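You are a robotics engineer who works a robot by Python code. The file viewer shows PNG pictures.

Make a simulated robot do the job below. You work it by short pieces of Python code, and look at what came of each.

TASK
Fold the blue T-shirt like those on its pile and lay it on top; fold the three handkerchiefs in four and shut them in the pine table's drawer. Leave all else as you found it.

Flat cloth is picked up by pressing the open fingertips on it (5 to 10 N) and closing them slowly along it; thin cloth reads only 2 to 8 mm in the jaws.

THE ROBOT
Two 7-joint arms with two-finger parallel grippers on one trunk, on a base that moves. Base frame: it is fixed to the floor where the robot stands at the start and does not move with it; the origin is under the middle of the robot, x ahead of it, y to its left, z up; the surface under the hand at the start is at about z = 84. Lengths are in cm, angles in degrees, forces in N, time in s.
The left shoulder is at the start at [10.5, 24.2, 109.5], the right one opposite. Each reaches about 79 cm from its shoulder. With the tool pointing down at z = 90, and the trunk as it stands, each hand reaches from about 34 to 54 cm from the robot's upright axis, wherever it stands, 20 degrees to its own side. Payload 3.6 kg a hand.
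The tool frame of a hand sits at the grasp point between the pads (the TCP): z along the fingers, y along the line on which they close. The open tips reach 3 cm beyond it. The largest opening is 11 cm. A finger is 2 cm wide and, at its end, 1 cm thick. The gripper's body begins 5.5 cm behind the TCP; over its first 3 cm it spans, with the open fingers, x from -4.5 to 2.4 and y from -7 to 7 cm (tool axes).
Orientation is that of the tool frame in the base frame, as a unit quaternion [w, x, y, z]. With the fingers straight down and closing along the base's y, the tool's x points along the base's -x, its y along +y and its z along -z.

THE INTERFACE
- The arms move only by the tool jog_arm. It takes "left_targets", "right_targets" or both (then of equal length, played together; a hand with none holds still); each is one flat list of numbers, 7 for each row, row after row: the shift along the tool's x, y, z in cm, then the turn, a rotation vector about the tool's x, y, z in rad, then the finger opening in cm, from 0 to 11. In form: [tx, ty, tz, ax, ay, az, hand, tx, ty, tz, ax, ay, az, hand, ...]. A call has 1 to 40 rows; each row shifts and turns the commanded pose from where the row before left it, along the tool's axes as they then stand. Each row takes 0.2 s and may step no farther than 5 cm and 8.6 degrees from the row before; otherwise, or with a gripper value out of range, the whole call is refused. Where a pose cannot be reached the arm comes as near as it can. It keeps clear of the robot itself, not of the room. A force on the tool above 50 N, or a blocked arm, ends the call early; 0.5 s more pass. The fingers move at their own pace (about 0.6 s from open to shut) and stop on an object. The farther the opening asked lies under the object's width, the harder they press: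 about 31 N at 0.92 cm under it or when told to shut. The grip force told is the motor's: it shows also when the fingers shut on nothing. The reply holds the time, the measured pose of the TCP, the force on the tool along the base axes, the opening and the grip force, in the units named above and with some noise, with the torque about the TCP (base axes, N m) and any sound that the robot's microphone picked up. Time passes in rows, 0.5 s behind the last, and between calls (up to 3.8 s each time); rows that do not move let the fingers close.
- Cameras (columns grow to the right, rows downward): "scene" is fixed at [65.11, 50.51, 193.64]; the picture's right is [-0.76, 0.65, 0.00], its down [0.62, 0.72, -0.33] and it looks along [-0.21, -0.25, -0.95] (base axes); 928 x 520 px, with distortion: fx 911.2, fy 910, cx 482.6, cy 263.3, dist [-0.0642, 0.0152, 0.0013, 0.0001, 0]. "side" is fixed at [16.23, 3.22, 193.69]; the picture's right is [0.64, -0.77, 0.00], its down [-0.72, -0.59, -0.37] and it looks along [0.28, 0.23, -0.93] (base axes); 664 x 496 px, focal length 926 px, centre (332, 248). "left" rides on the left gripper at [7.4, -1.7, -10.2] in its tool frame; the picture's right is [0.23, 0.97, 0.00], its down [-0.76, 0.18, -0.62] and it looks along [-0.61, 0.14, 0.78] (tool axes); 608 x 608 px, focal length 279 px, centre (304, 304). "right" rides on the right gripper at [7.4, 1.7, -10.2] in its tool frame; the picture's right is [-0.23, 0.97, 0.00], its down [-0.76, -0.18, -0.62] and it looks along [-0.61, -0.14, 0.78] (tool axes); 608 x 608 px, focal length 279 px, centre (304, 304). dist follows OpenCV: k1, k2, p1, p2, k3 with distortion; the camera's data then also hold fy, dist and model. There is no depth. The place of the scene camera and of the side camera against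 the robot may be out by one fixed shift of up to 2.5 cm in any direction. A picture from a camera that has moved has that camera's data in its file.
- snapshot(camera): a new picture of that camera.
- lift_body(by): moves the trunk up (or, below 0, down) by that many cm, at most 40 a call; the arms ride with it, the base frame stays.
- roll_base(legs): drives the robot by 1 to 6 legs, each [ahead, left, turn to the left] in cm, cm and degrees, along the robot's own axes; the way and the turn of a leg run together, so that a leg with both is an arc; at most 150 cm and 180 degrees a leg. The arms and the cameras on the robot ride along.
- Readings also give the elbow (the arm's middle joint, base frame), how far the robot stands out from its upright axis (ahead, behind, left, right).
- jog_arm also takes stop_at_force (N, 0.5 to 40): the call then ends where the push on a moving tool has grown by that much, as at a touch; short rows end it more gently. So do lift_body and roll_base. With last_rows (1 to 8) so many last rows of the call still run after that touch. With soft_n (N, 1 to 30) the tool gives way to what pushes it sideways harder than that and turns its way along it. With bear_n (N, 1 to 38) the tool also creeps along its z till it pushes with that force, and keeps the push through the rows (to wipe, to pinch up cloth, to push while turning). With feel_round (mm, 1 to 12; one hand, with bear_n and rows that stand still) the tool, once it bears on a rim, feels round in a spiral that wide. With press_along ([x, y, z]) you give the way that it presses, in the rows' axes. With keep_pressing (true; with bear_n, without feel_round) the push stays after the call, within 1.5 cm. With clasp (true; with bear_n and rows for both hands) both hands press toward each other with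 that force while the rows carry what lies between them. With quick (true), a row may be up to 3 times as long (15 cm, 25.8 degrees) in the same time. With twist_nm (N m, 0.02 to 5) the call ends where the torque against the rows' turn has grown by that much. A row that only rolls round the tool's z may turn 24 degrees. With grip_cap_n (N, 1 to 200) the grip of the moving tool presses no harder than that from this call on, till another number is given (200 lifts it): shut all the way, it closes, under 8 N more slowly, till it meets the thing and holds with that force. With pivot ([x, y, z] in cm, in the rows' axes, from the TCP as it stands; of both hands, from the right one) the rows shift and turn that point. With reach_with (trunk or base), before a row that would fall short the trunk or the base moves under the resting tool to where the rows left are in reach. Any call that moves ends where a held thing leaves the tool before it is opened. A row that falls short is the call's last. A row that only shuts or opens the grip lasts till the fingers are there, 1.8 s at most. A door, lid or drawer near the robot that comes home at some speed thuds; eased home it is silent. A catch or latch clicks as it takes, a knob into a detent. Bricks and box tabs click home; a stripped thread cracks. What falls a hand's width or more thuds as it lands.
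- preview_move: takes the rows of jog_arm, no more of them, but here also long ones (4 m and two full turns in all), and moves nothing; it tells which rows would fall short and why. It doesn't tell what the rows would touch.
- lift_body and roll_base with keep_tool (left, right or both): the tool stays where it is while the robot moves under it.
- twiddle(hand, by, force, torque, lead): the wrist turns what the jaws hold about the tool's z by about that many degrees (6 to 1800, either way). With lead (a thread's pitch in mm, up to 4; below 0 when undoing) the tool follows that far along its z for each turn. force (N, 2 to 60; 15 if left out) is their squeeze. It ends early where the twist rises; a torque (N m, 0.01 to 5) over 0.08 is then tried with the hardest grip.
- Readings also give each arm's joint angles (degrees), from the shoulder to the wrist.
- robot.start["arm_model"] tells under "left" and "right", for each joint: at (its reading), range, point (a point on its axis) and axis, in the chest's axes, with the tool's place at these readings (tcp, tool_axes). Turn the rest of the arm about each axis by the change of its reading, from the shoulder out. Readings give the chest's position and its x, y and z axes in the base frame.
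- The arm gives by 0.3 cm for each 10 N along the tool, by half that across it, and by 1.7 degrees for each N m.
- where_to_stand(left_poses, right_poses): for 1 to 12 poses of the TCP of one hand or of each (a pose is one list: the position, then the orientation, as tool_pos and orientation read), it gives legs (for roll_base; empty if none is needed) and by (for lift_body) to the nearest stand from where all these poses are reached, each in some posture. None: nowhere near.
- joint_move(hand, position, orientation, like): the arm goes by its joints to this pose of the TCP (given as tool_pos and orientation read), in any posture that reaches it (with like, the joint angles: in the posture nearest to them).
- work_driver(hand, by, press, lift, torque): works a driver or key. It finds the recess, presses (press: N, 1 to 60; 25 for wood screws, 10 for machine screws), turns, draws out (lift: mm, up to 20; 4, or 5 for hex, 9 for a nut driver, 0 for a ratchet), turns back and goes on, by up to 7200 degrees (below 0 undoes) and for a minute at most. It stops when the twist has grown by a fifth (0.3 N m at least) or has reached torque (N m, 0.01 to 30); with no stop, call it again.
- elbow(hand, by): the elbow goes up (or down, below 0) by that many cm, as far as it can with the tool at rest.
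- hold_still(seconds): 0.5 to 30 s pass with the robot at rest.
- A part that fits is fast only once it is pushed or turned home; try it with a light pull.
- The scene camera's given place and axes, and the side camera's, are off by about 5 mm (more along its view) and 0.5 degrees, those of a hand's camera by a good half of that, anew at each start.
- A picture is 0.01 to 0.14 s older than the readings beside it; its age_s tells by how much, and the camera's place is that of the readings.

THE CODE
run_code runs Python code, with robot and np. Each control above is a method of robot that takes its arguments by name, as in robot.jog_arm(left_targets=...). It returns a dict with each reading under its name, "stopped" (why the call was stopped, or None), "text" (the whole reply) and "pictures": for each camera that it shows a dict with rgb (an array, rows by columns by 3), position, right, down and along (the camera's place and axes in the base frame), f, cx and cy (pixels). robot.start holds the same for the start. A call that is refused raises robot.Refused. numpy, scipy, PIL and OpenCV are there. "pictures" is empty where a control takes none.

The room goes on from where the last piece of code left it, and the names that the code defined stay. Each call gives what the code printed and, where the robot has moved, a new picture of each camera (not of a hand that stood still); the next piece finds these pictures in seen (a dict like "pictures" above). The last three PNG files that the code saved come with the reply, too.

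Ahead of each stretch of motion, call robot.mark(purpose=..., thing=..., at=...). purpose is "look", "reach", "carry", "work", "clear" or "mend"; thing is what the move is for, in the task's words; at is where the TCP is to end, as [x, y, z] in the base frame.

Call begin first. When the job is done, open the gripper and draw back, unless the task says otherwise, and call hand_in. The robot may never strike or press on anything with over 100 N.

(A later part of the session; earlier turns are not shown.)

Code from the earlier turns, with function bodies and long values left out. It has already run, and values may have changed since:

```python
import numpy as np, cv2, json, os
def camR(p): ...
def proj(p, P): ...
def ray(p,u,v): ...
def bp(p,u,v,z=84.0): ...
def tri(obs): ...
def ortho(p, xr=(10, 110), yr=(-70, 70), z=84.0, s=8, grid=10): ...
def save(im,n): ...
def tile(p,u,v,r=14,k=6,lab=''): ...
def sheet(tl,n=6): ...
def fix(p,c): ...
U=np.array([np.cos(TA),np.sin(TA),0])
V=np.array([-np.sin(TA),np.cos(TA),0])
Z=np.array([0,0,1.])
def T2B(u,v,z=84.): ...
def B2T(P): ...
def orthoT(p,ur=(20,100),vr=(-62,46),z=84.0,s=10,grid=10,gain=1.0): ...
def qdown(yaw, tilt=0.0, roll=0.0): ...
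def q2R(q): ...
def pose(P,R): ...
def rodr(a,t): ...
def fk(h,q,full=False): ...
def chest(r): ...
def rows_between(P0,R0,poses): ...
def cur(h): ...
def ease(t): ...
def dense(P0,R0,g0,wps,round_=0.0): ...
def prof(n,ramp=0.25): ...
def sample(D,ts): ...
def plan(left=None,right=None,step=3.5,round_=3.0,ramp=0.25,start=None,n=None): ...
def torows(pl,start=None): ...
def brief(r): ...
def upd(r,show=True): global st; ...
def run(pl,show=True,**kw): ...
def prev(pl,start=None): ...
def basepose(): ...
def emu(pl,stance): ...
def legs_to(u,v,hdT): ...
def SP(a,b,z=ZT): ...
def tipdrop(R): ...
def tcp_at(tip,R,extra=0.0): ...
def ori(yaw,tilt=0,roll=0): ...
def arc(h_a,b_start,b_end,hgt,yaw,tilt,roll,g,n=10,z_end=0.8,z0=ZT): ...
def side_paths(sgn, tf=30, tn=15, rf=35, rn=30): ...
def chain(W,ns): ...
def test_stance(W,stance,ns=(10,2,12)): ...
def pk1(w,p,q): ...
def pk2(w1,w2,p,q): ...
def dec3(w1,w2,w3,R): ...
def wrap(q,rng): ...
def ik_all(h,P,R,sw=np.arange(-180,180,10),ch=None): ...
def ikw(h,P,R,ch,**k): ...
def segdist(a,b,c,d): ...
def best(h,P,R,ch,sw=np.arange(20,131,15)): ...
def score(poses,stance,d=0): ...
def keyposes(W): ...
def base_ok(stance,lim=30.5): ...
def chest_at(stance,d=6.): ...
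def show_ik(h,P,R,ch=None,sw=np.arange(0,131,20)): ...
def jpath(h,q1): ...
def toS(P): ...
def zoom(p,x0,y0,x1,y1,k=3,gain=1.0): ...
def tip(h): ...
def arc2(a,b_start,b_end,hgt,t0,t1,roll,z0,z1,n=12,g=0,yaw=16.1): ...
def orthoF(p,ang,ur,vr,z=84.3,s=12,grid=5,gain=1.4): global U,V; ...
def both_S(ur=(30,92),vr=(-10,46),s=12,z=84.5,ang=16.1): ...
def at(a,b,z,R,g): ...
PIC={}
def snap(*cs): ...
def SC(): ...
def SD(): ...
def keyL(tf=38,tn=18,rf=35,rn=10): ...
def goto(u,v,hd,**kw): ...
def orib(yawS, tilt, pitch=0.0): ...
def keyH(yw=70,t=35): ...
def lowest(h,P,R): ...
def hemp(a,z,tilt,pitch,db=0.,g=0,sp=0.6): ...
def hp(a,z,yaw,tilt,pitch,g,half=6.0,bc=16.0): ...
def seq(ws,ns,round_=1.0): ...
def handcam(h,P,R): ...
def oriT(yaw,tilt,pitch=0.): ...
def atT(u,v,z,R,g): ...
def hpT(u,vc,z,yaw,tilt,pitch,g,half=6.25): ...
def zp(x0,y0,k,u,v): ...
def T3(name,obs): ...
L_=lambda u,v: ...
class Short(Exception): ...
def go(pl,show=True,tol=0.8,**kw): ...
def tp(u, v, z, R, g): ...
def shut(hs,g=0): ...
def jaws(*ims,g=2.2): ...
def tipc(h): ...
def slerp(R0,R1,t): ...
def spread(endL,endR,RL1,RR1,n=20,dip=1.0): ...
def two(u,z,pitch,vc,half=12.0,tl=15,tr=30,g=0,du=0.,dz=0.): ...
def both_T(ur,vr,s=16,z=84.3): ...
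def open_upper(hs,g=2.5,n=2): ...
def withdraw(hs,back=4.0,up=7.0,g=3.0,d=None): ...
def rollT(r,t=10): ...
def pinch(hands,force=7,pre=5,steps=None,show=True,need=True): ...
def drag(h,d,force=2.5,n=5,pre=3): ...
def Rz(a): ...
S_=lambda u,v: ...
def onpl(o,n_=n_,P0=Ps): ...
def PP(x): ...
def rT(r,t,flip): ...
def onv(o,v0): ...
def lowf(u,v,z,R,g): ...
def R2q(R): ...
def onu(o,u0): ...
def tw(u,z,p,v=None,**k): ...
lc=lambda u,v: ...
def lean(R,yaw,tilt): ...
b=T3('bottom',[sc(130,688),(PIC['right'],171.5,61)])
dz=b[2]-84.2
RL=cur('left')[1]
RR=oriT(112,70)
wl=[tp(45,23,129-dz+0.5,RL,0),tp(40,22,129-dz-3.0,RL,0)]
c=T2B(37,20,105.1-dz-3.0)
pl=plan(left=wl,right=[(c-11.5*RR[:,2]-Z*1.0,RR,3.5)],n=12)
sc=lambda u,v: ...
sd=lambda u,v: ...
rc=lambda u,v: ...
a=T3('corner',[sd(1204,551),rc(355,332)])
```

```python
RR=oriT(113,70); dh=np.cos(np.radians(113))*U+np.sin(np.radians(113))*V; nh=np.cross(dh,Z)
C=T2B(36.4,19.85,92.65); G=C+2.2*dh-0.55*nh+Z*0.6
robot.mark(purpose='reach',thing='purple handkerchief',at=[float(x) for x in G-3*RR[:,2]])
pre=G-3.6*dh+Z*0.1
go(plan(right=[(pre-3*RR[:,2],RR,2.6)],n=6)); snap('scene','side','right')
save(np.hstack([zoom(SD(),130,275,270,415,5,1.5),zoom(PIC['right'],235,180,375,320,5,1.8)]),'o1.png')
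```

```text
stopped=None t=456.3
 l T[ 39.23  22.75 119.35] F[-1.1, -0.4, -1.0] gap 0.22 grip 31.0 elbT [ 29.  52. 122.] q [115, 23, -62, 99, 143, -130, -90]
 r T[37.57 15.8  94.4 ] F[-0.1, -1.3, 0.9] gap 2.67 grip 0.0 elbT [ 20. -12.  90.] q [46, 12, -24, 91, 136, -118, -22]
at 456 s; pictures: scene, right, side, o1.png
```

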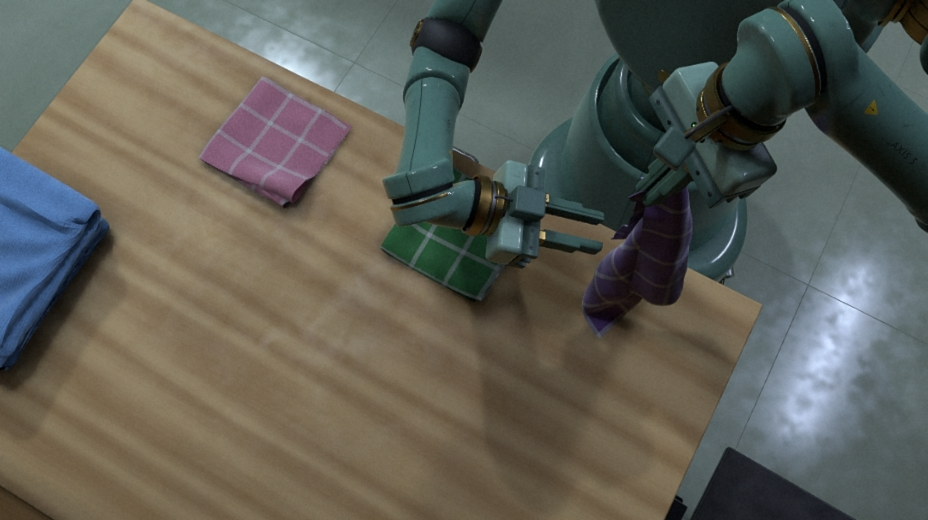

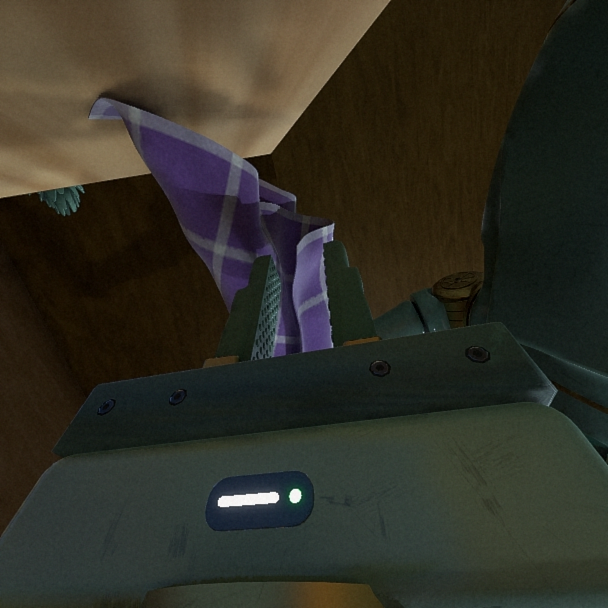

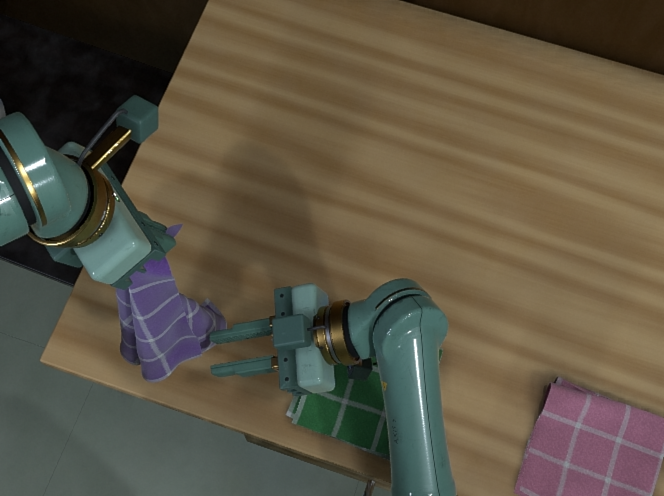

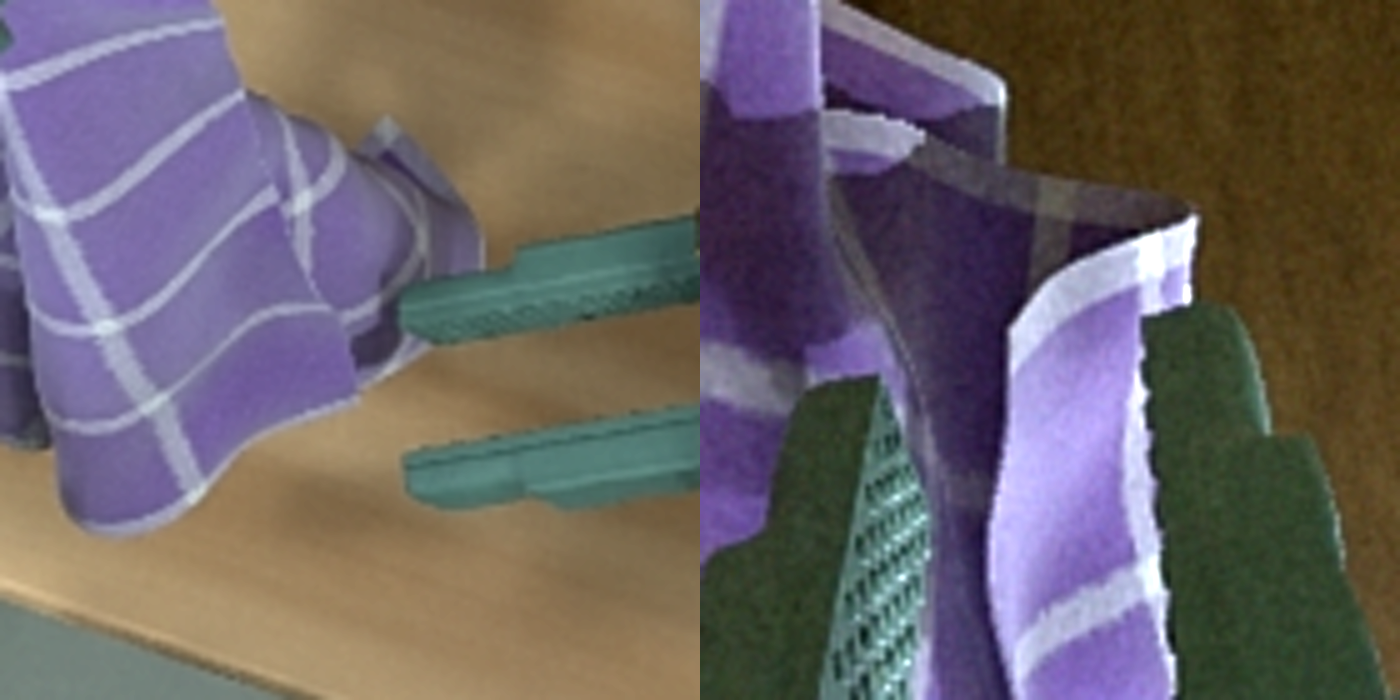

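```python
P0=tipc('right'); G2=G-0.45*nh
go(plan(right=[(P0+1.7*dh-0.2*nh-3*RR[:,2],RR,2.6),(G2-3*RR[:,2],RR,2.6)],n=6,round_=0.5)); snap('scene','side','right')
save(np.hstack([zoom(SD(),130,275,270,415,5,1.5),zoom(PIC['right'],235,180,375,320,5,1.8)]),'o1.png')
```

```text
stopped=None t=457.9
 l T[ 39.23  22.76 119.34] F[-1.1, -0.5, -0.9] gap 0.22 grip 31.1 elbT [ 29.  52. 122.] q [115, 23, -62, 99, 143, -130, -90]
 r T[35.71 18.89 94.23] F[-0.3, -1.6, 1.0] gap 2.67 grip 0.1 elbT [ 19. -10.  89.] q [44, 8, -26, 94, 131, -115, -22]
at 458 s; pictures: scene, right, side, o1.png
```

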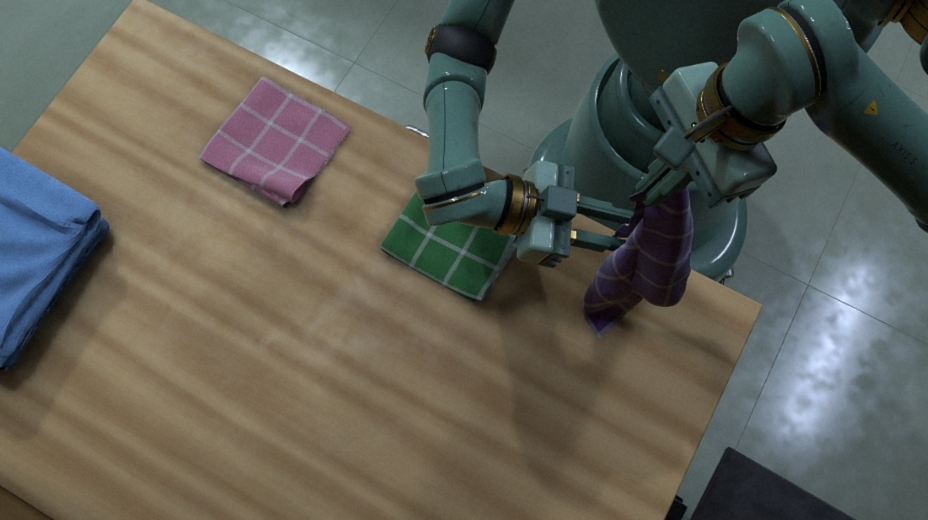

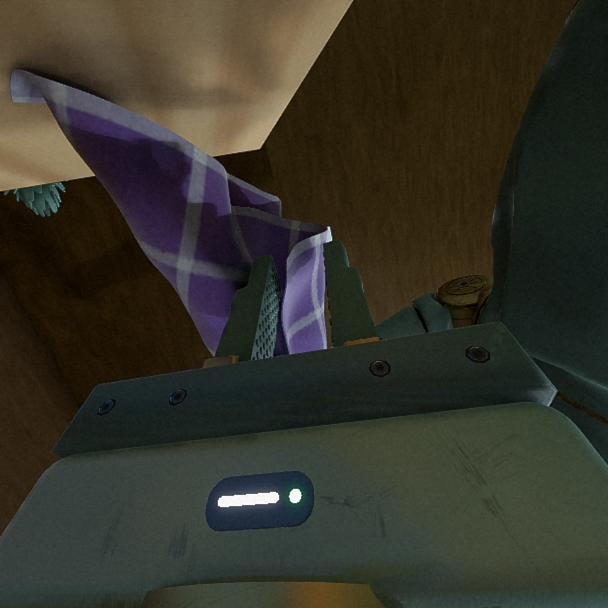

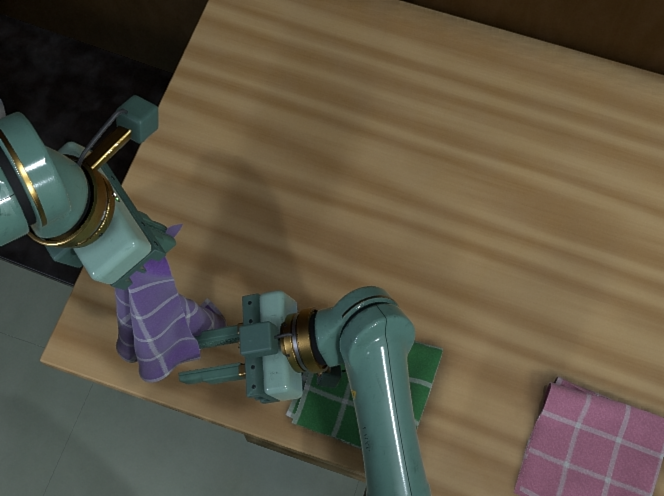

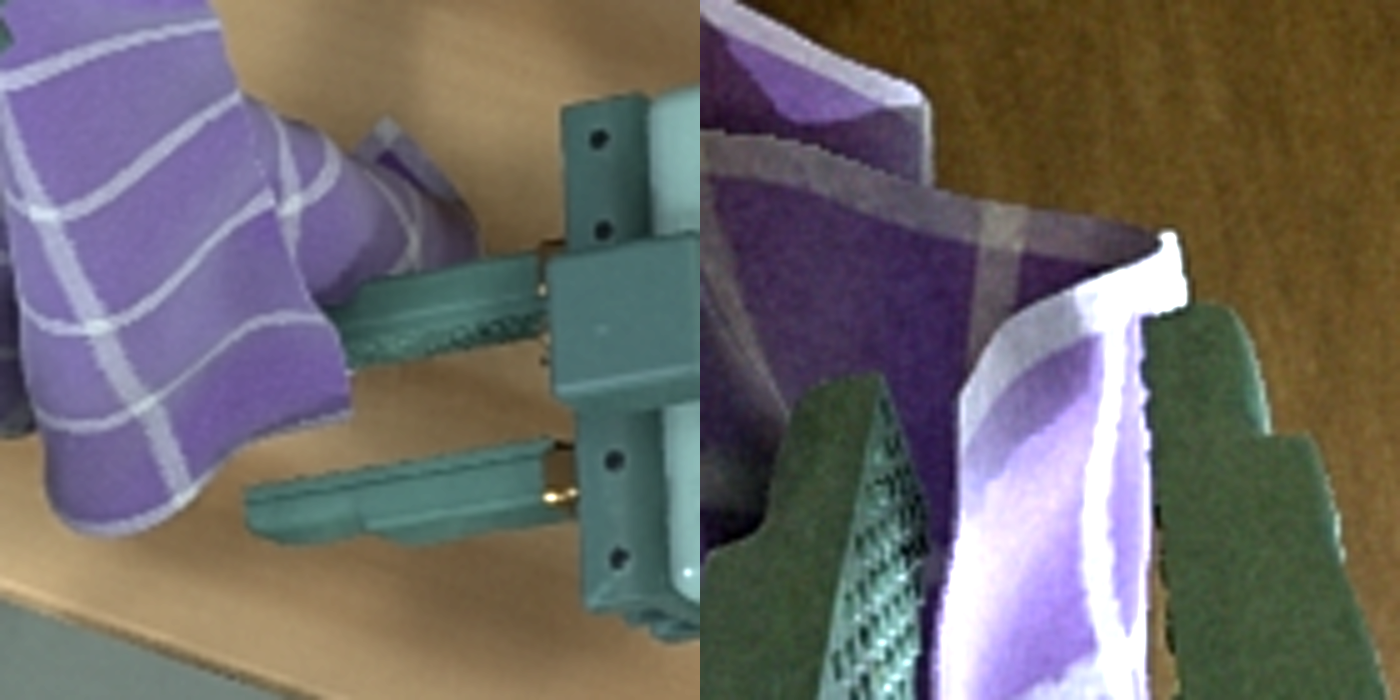

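```python
r=shut(['right'])
if r['right_finger_gap']<0.08: raise Short('empty')
print(np.linalg.norm(tipc('left')-tipc('right')))
robot.mark(purpose='work',thing='purple handkerchief',at=[float(x) for x in T2B(35,37,119)])
pl=spread((35,25+11.9,116),(35,25-11.9,116),oriT(-90,5,10),oriT(90,10,10),n=22)
go(pl); snap('scene','side','left','right'); save(zoom(SC(),520,70,860,380,3,2.8),'o1.png')
```

```text
stopped=None t=458.6
 l T[ 39.23  22.75 119.34] F[-1.2, -0.4, -0.8] gap 0.22 grip 31.0 elbT [ 29.  52. 122.] q [115, 23, -62, 99, 143, -130, -90]
 r T[35.69 18.81 94.29] F[-0.2, -1.7, 0.6] gap 0.18 grip 31.0 elbT [ 19. -10.  89.] q [44, 8, -26, 95, 131, -115, -22]
23.895608364773164
stopped=None t=463.8
 l T[ 34.48  37.15 118.91] F[-0.4, -1.0, -0.5] gap 0.22 grip 31.2 elbT [ 17.  63. 130.] q [148, 48, -100, 111, 159, -114, 11]
 r T[ 34.44  12.7  118.87] F[-0.1, 0.8, -0.2] gap 0.18 grip 31.5 elbT [ 28. -16. 124.] q [118, 22, -64, 103, 155, -134, 45]
at 465 s; pictures: scene, right, left, side, o1.png
```

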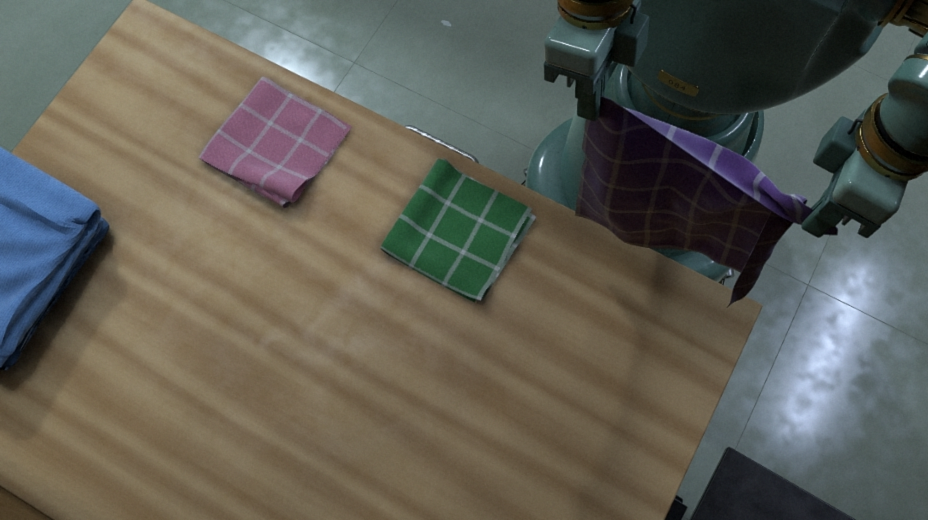

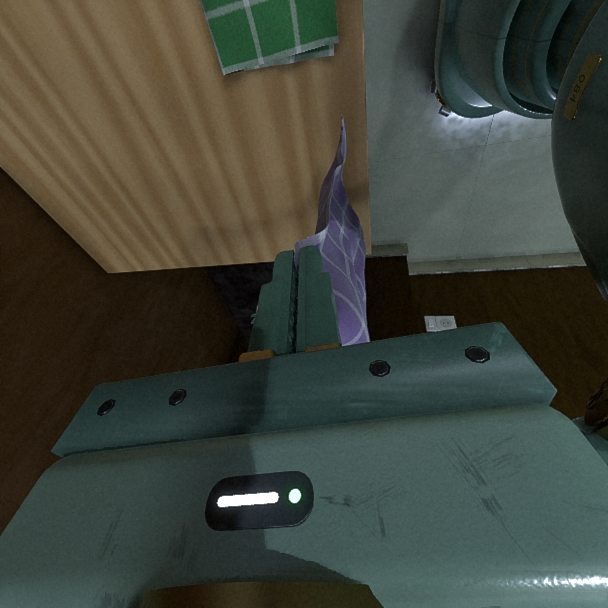

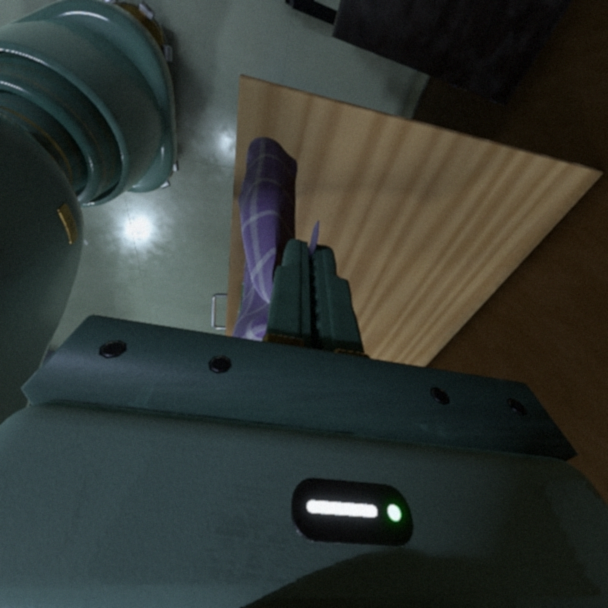

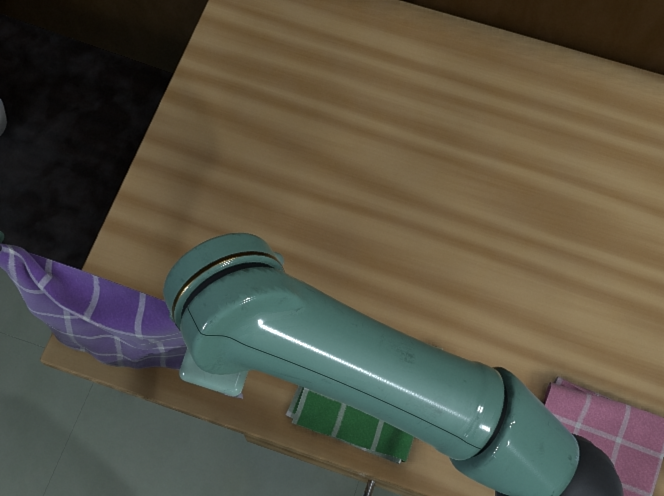

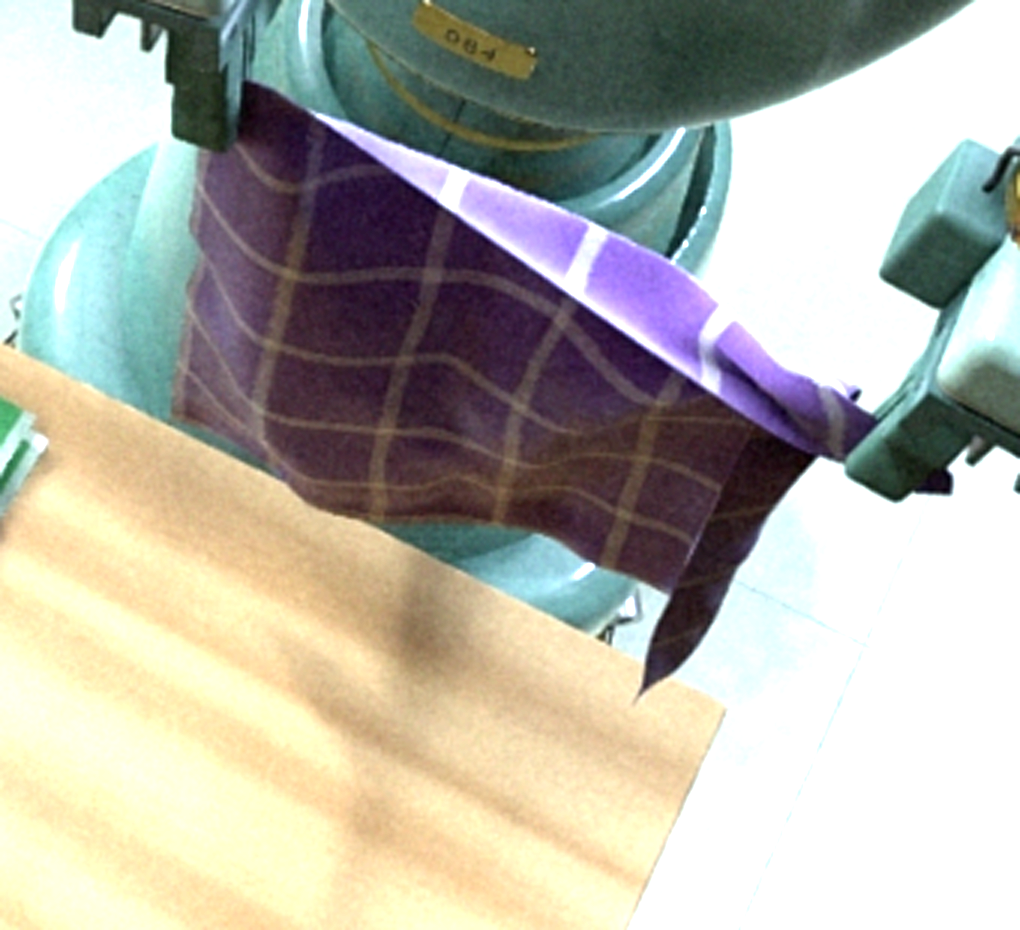

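```python
robot.mark(purpose='mend',thing='purple handkerchief',at=[float(x) for x in T2B(42,30,106)])
pl=spread((41,28,118),(42,8,127),oriT(-90,20,10),oriT(90,25,15),n=9,dip=0.3)
P,R,_=pl['left'][-1]; sR=pl['right'][-1]
p2=plan(left=[(P+V*3+Z*0.5,R,4.5),tp(42,28,104,oriT(-90,60),4.5)],n=10,start={'left':(P,R,3.0)})
pl['left']+=[(P,R,3.0)]*2+p2['left']; pl['right']+=[sR]*12
go(pl); robot.hold_still(seconds=1.5); snap('scene','side','left','right')
save(np.hstack([zoom(PIC['left'],0,0,608,608,1,1.5),zoom(PIC['right'],0,0,608,608,1,1.8)]),'o3.png')
```

```text
stopped=None t=470.3
 l T[ 41.94  30.6  105.53] F[-2.5, -1.6, -0.7] gap 4.52 grip 0.1 elbT [ 20.  66. 112.] q [97, 57, -81, 104, 152, -63, -39]
 r T[ 41.19   6.68 129.71] F[0.2, -0.4, 0.1] gap 0.18 grip 30.6 elbT [ 27. -18. 125.] q [122, 27, -55, 82, 155, -136, 24]
at 474 s; pictures: scene, right, left, side, o3.png
```

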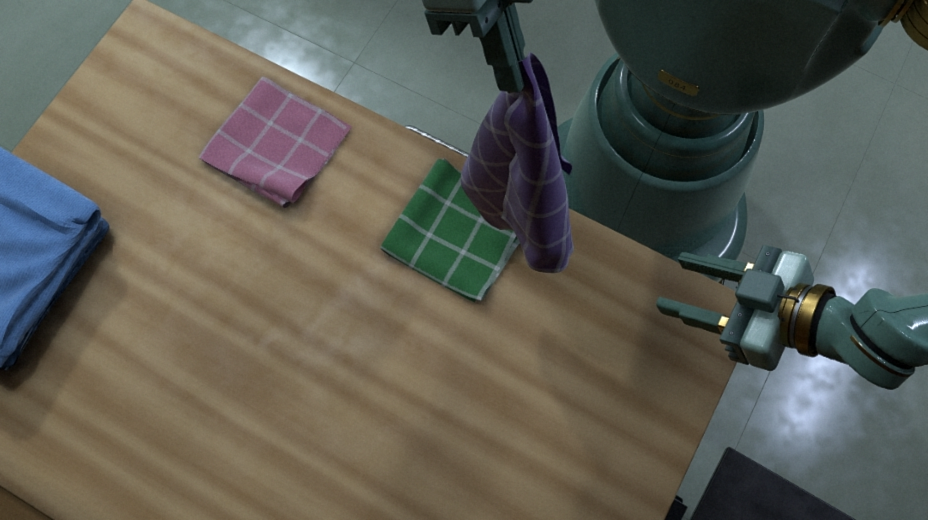

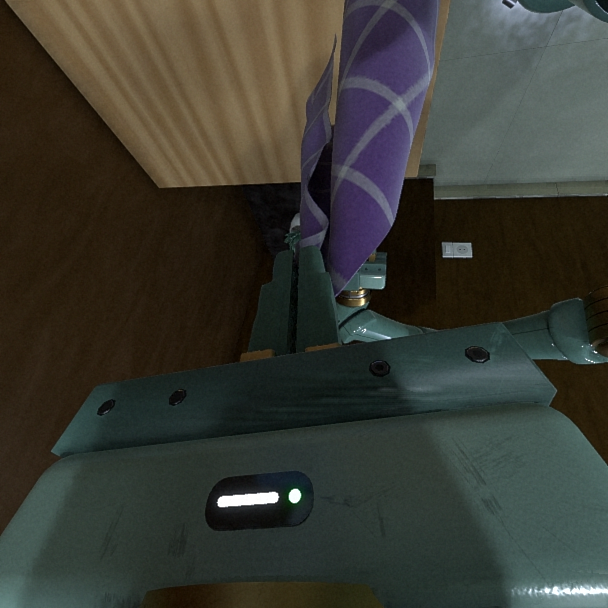

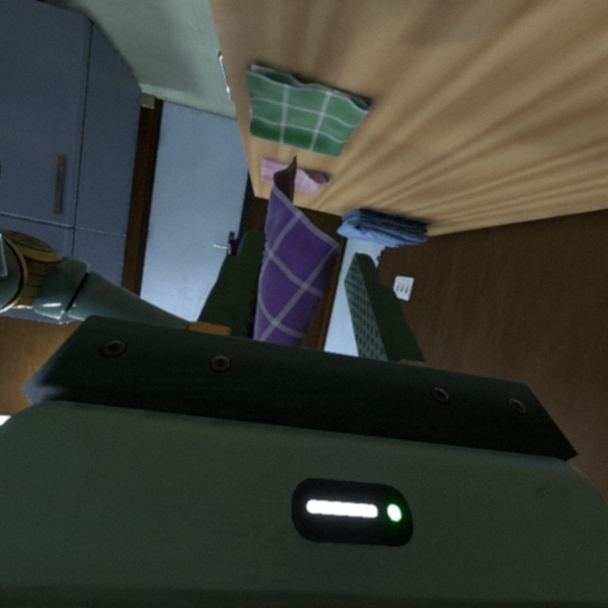

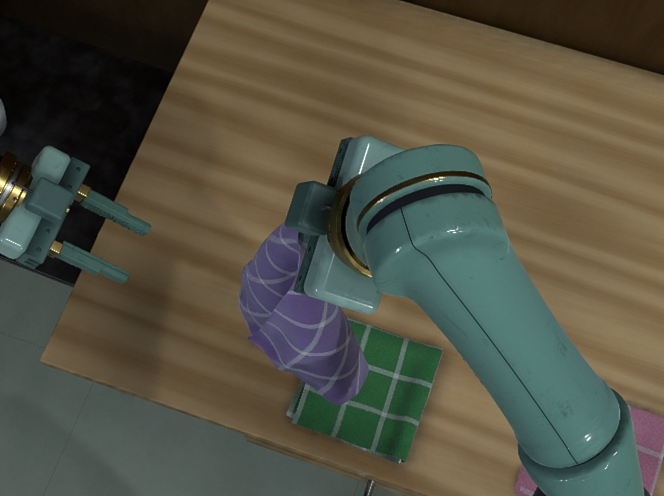

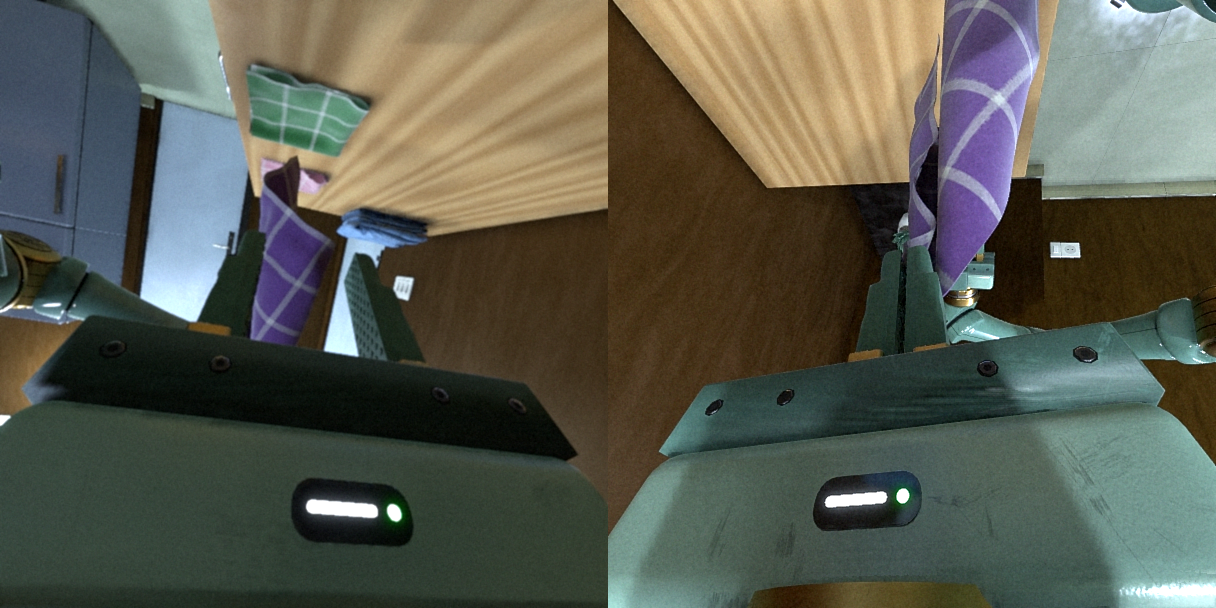

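```python
snap('scene','side','left','right')
save(np.hstack([zoom(SC(),450,45,590,285,4,2.6),zoom(SD(),225,190,385,430,4,1.5)]),'o1.png')
save(np.hstack([zoom(PIC['left'],205,145,355,355,5,2.6),cv2.resize(zoom(PIC['right'],280,0,450,300,4,1.6),(595,1050))]),'o2.png')
```

```text
at 476 s; pictures: o1.png, o2.png
```

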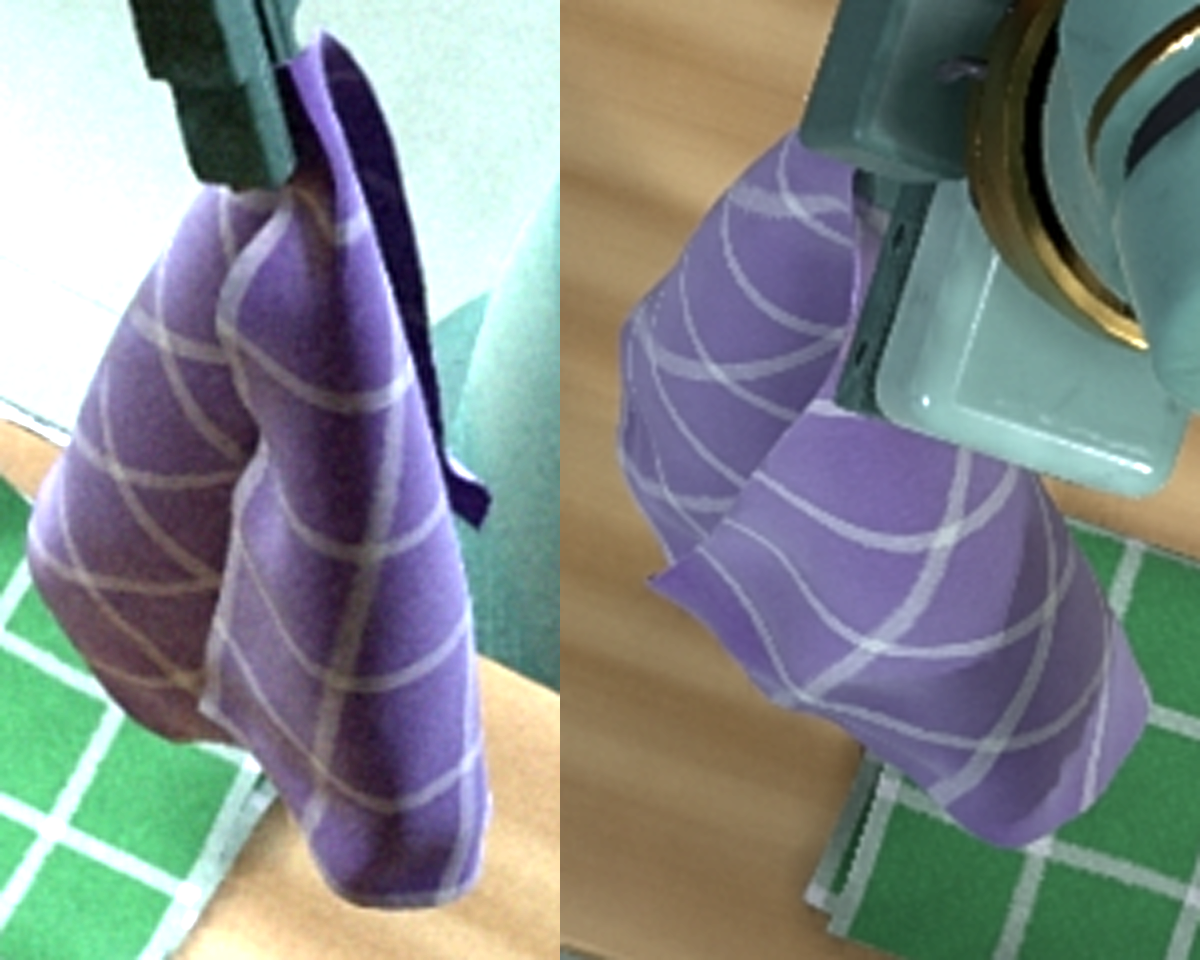

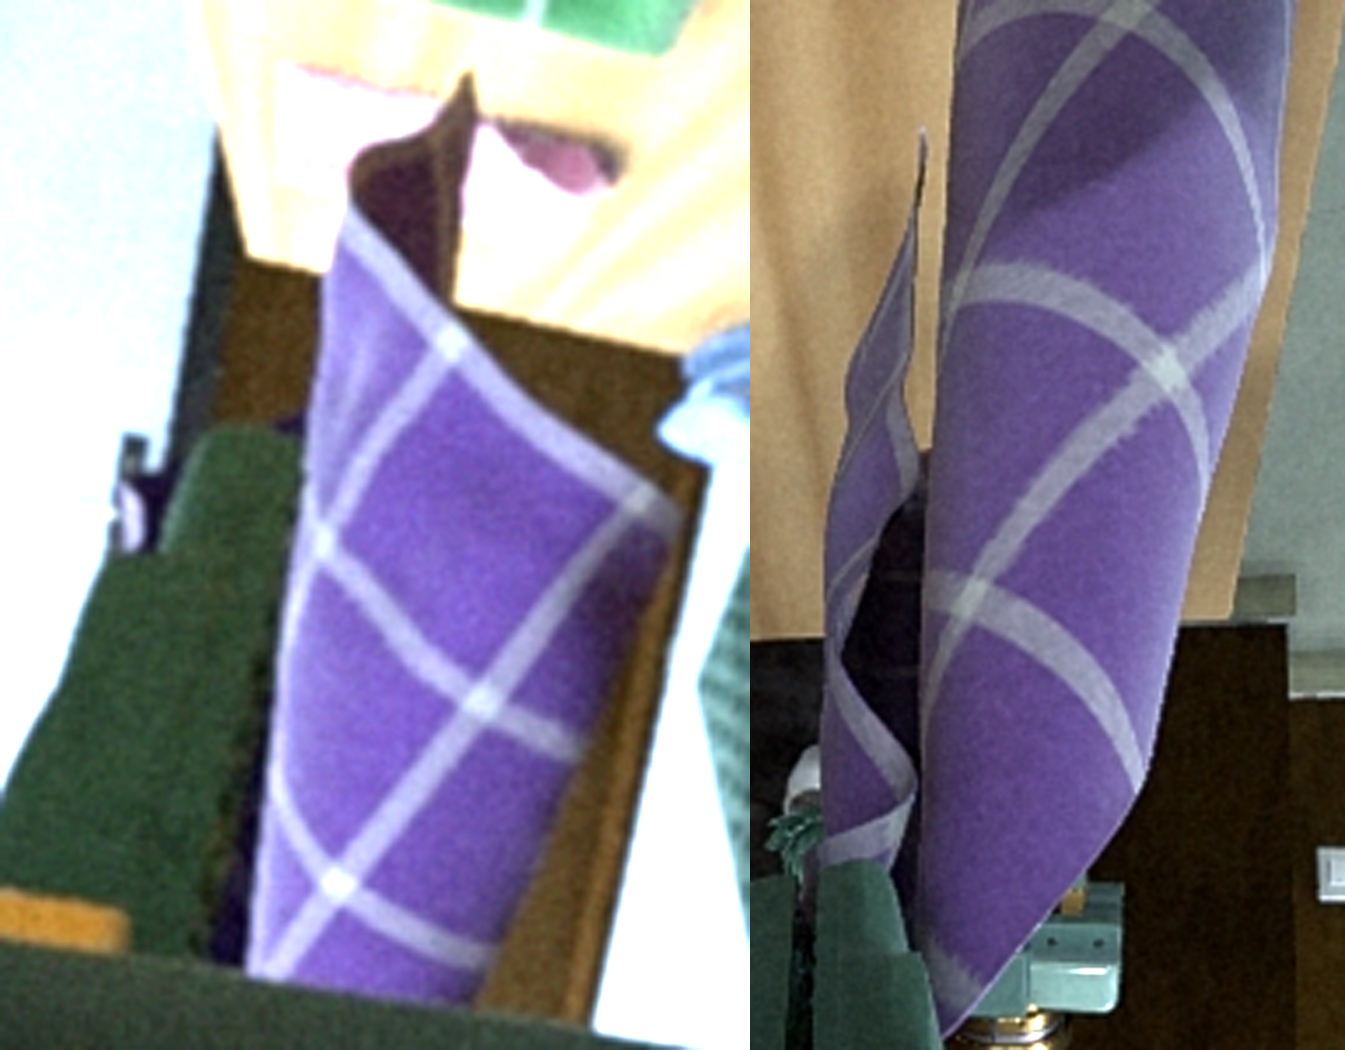

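```python
sc=lambda u,v:(SC(),)+zp(450,45,4,u,v); sd=lambda u,v:(SD(),)+zp(225,190,4,u-560,v); lc=lambda u,v:(PIC['left'],)+zp(205,145,5,u,v)
T3('tip a',[sc(492,492),sd(648,580)]); T3('tip b',[sc(480,528),sd(648,580)]); T3('tip l',[lc(122,485),sd(648,580)]); T3('tip l2',[lc(125,550),sd(648,580)])
T3('up1',[sc(448,455),sd(700,545)]); T3('up1b',[sc(436,380),sd(700,545)])
T3('cone edge',[sd(622,450),lc(450,340)]); T3('cone edge2',[sd(625,330),lc(640,500)])
save(np.hstack([zoom(SC(),545,135,590,190,14,3.2),zoom(SD(),235,310,290,365,14,1.6)]),'o1.png')
```

```text
tip a [ 36.9  13.3 107.1] [0.09 0.09]
tip b [ 37.3  13.5 105.7] [0.05 0.05]
tip l [ 36.7  14.  103.7] [1. 1.]
tip l2 [ 36.7  13.7 104.9] [0.74 0.74]
up1 [ 37.5  12.1 109.3] [0.14 0.14]
up1b [ 36.9  11.5 111.8] [0.07 0.07]
cone edge [41.7 16.5 99.8] [0.15 0.15]
cone edge2 [ 45.   17.4 101.8] [0.53 0.53]
at 476 s; pictures: o1.png
```

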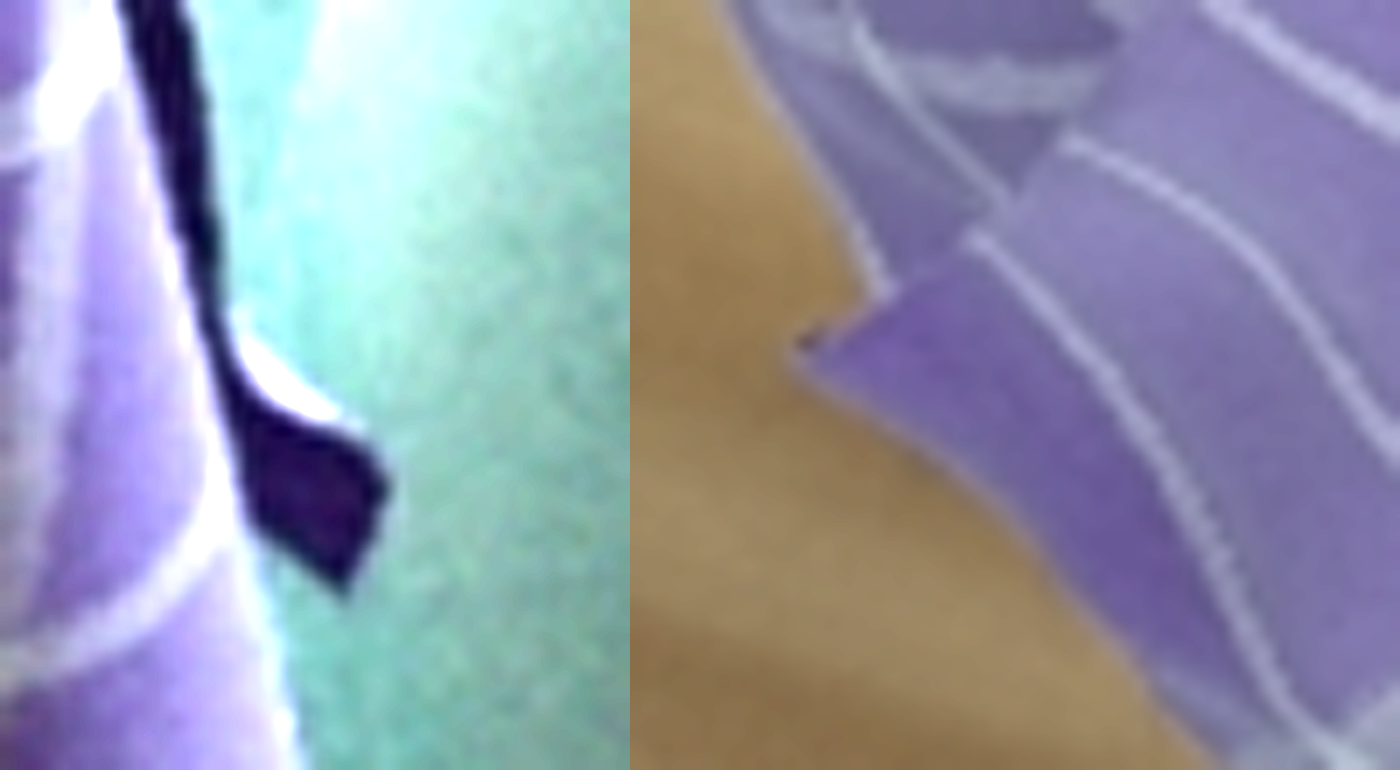

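```python
RL=oriT(-97,72); d=RL[:,2]; C=T2B(37.1,13.5,105.8)
robot.mark(purpose='mend',thing='purple handkerchief',at=[float(x) for x in C-0.7*d])
go(plan(left=[(C-7*d+Z*0.3,RL,3.2)],n=8)); snap('scene','side','left')
save(np.hstack([zoom(SC(),545,135,615,205,9,3.2),zoom(SD(),220,300,290,370,9,1.6)]),'o1.png'); save(zoom(PIC['left'],235,150,375,330,5,2.6),'o2.png')
```

```text
stopped=None t=478.4
 l T[ 37.94  20.14 108.31] F[-2.2, -1.4, -0.8] gap 3.12 grip 0.1 elbT [ 24.  62. 110.] q [90, 45, -74, 109, 149, -51, -40]
 r T[ 41.2    6.69 129.7 ] F[0.1, -0.5, 0.3] gap 0.18 grip 31.2 elbT [ 27. -18. 125.] q [122, 27, -55, 82, 155, -136, 24]
at 479 s; pictures: scene, left, side, o1.png, o2.png
```

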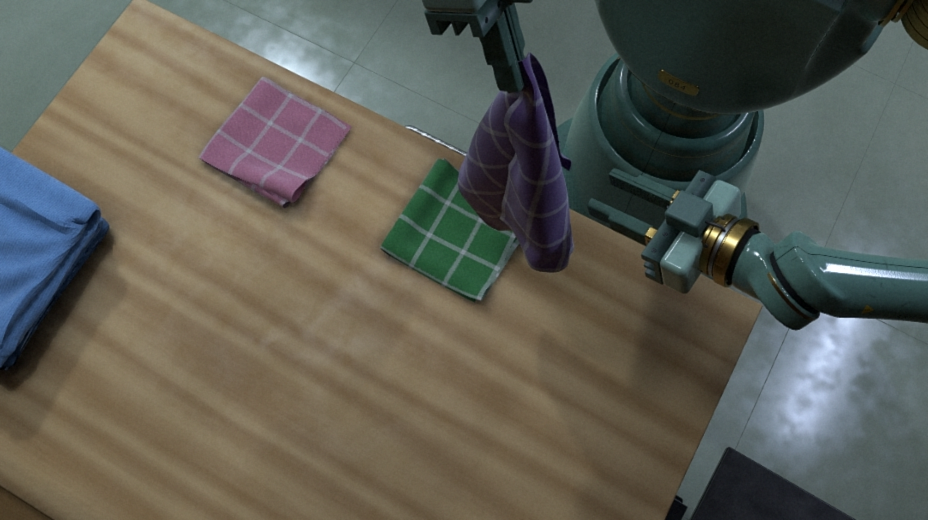

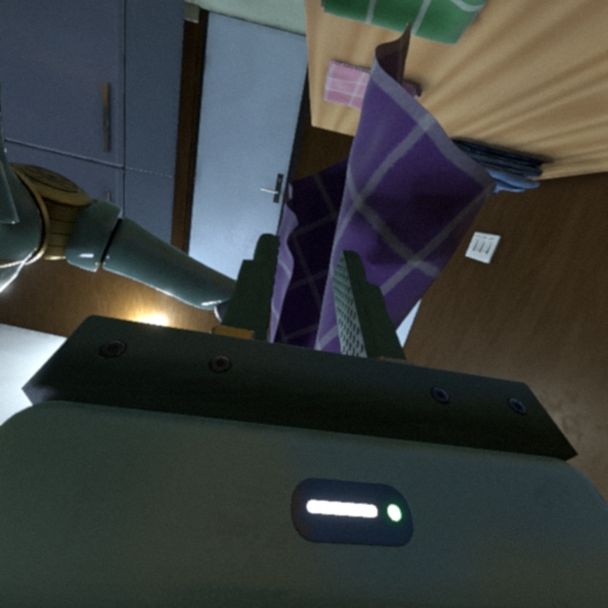

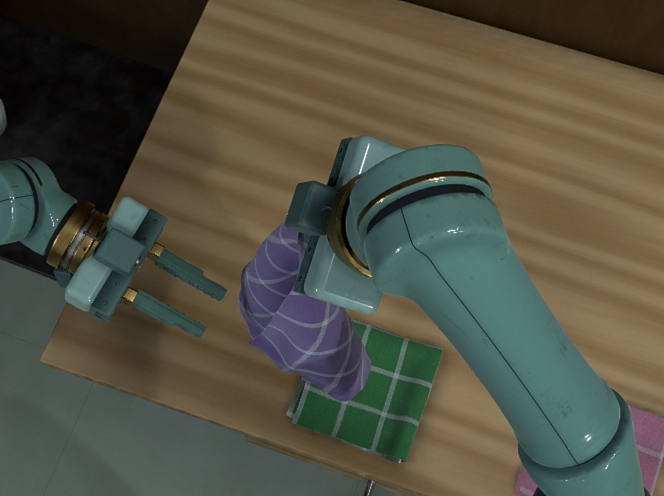

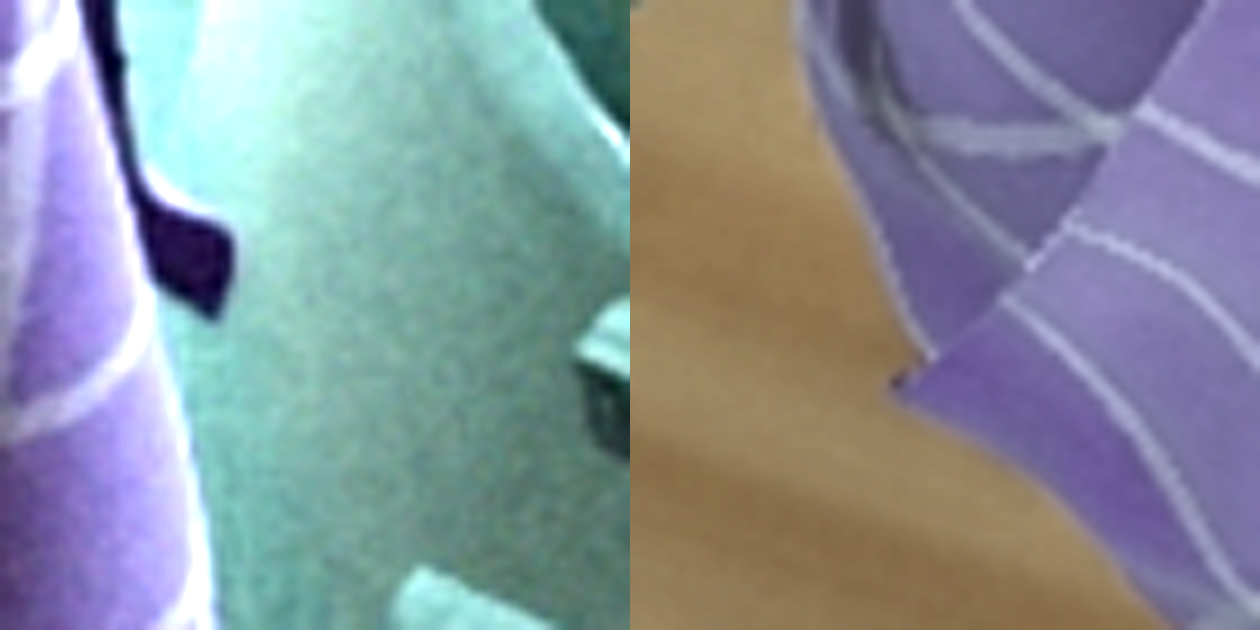

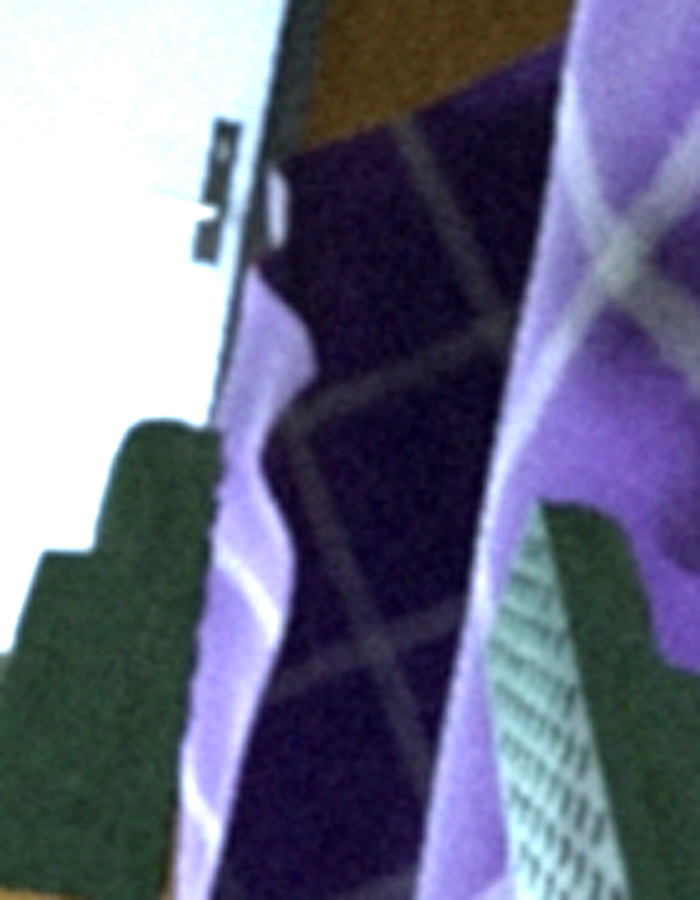

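```python
sc=lambda u,v:(SC(),)+zp(545,135,9,u,v); sd=lambda u,v:(SD(),)+zp(220,300,9,u-630,v); lc=lambda u,v:(PIC['left'],)+zp(235,150,5,u,v)
for q in [(315,365),(280,245),(255,270),(275,165),(265,460),(295,570)]:
    T3('tip %s'%(q,),[sc(218,320),sd(897,385),lc(*q)])
for q in [(315,365),(265,460),(295,570)]: T3('a %s'%(q,),[sc(235,235),sd(905,400),lc(*q)])
T3('line1',[sd(1005,300),lc(272,640)]); T3('line2',[sd(1070,225),lc(215,845)])
T3('lowline',[sd(1200,590),lc(275,165)])
print(B2T(tipc('left')),B2T(np.array(PIC['left']['position'])))
for q in [(500,440),(480,620),(545,200)]: print(onv(lc(*q),14),onv(lc(*q),11))
```

```text
tip (315, 365) [ 36.6  13.  105.8] [0.08 0.05 0.06]
tip (280, 245) [ 36.3  13.  104.7] [0.18 0.55 0.5 ]
tip (255, 270) [ 36.2  13.  105. ] [0.16 0.55 0.65]
tip (275, 165) [ 36.2  13.1 103.9] [0.39 0.86 0.69]
tip (265, 460) [ 36.5  13.  106.9] [0.61 0.29 0.49]
tip (295, 570) [ 36.9  13.  108. ] [0.82 0.87 0.61]
a (315, 365) [ 36.3  12.7 106.1] [0.46 0.11 0.38]
a (265, 460) [ 36.2  12.7 107.2] [0.16 0.16 0.09]
a (295, 570) [ 36.5  12.7 108.3] [0.38 0.73 0.52]
line1 [ 36.7  11.4 110.1] [0.02 0.02]
line2 [ 36.6  10.4 114.2] [0.12 0.12]
lowline [ 35.6   9.4 103.5] [0.42 0.42]
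[ 37.5999743   17.30663859 107.38073754] [ 37.70607979  32.38069867 104.48      ]
[ 39.2  14.  106.2] [ 39.4  11.  106.4]
[ 39.5  14.  108.5] [ 39.8  11.  109.2]
[ 39.   14.  103.3] [ 39.2  11.  103.1]
at 479 s; pictures: none, as the robot has not moved
```

```python
G=T2B(36.15,10.55,105.95); RL=oriT(-98,66); d=RL[:,2]
go(plan(left=[(G-7.5*d,RL,2.8),(G-3*d,RL,2.8)],n=7,round_=1.0)); snap('scene','side','left')
save(np.hstack([zoom(SC(),535,125,615,205,8,3.2),zoom(SD(),215,300,295,380,8,1.6)]),'o1.png'); save(zoom(PIC['left'],235,170,375,350,5,2.6),'o2.png')
```

```text
stopped=None t=480.4
 l T[ 36.53  13.22 107.21] F[-2.3, -1.6, -0.6] gap 2.81 grip 0.0 elbT [ 28.  57. 111.] q [96, 34, -81, 108, 136, -45, -29]
 r T[ 41.2    6.69 129.7 ] F[0.0, -0.4, 0.3] gap 0.18 grip 30.4 elbT [ 27. -18. 125.] q [122, 27, -55, 82, 155, -136, 24]
at 481 s; pictures: scene, left, side, o1.png, o2.png
```

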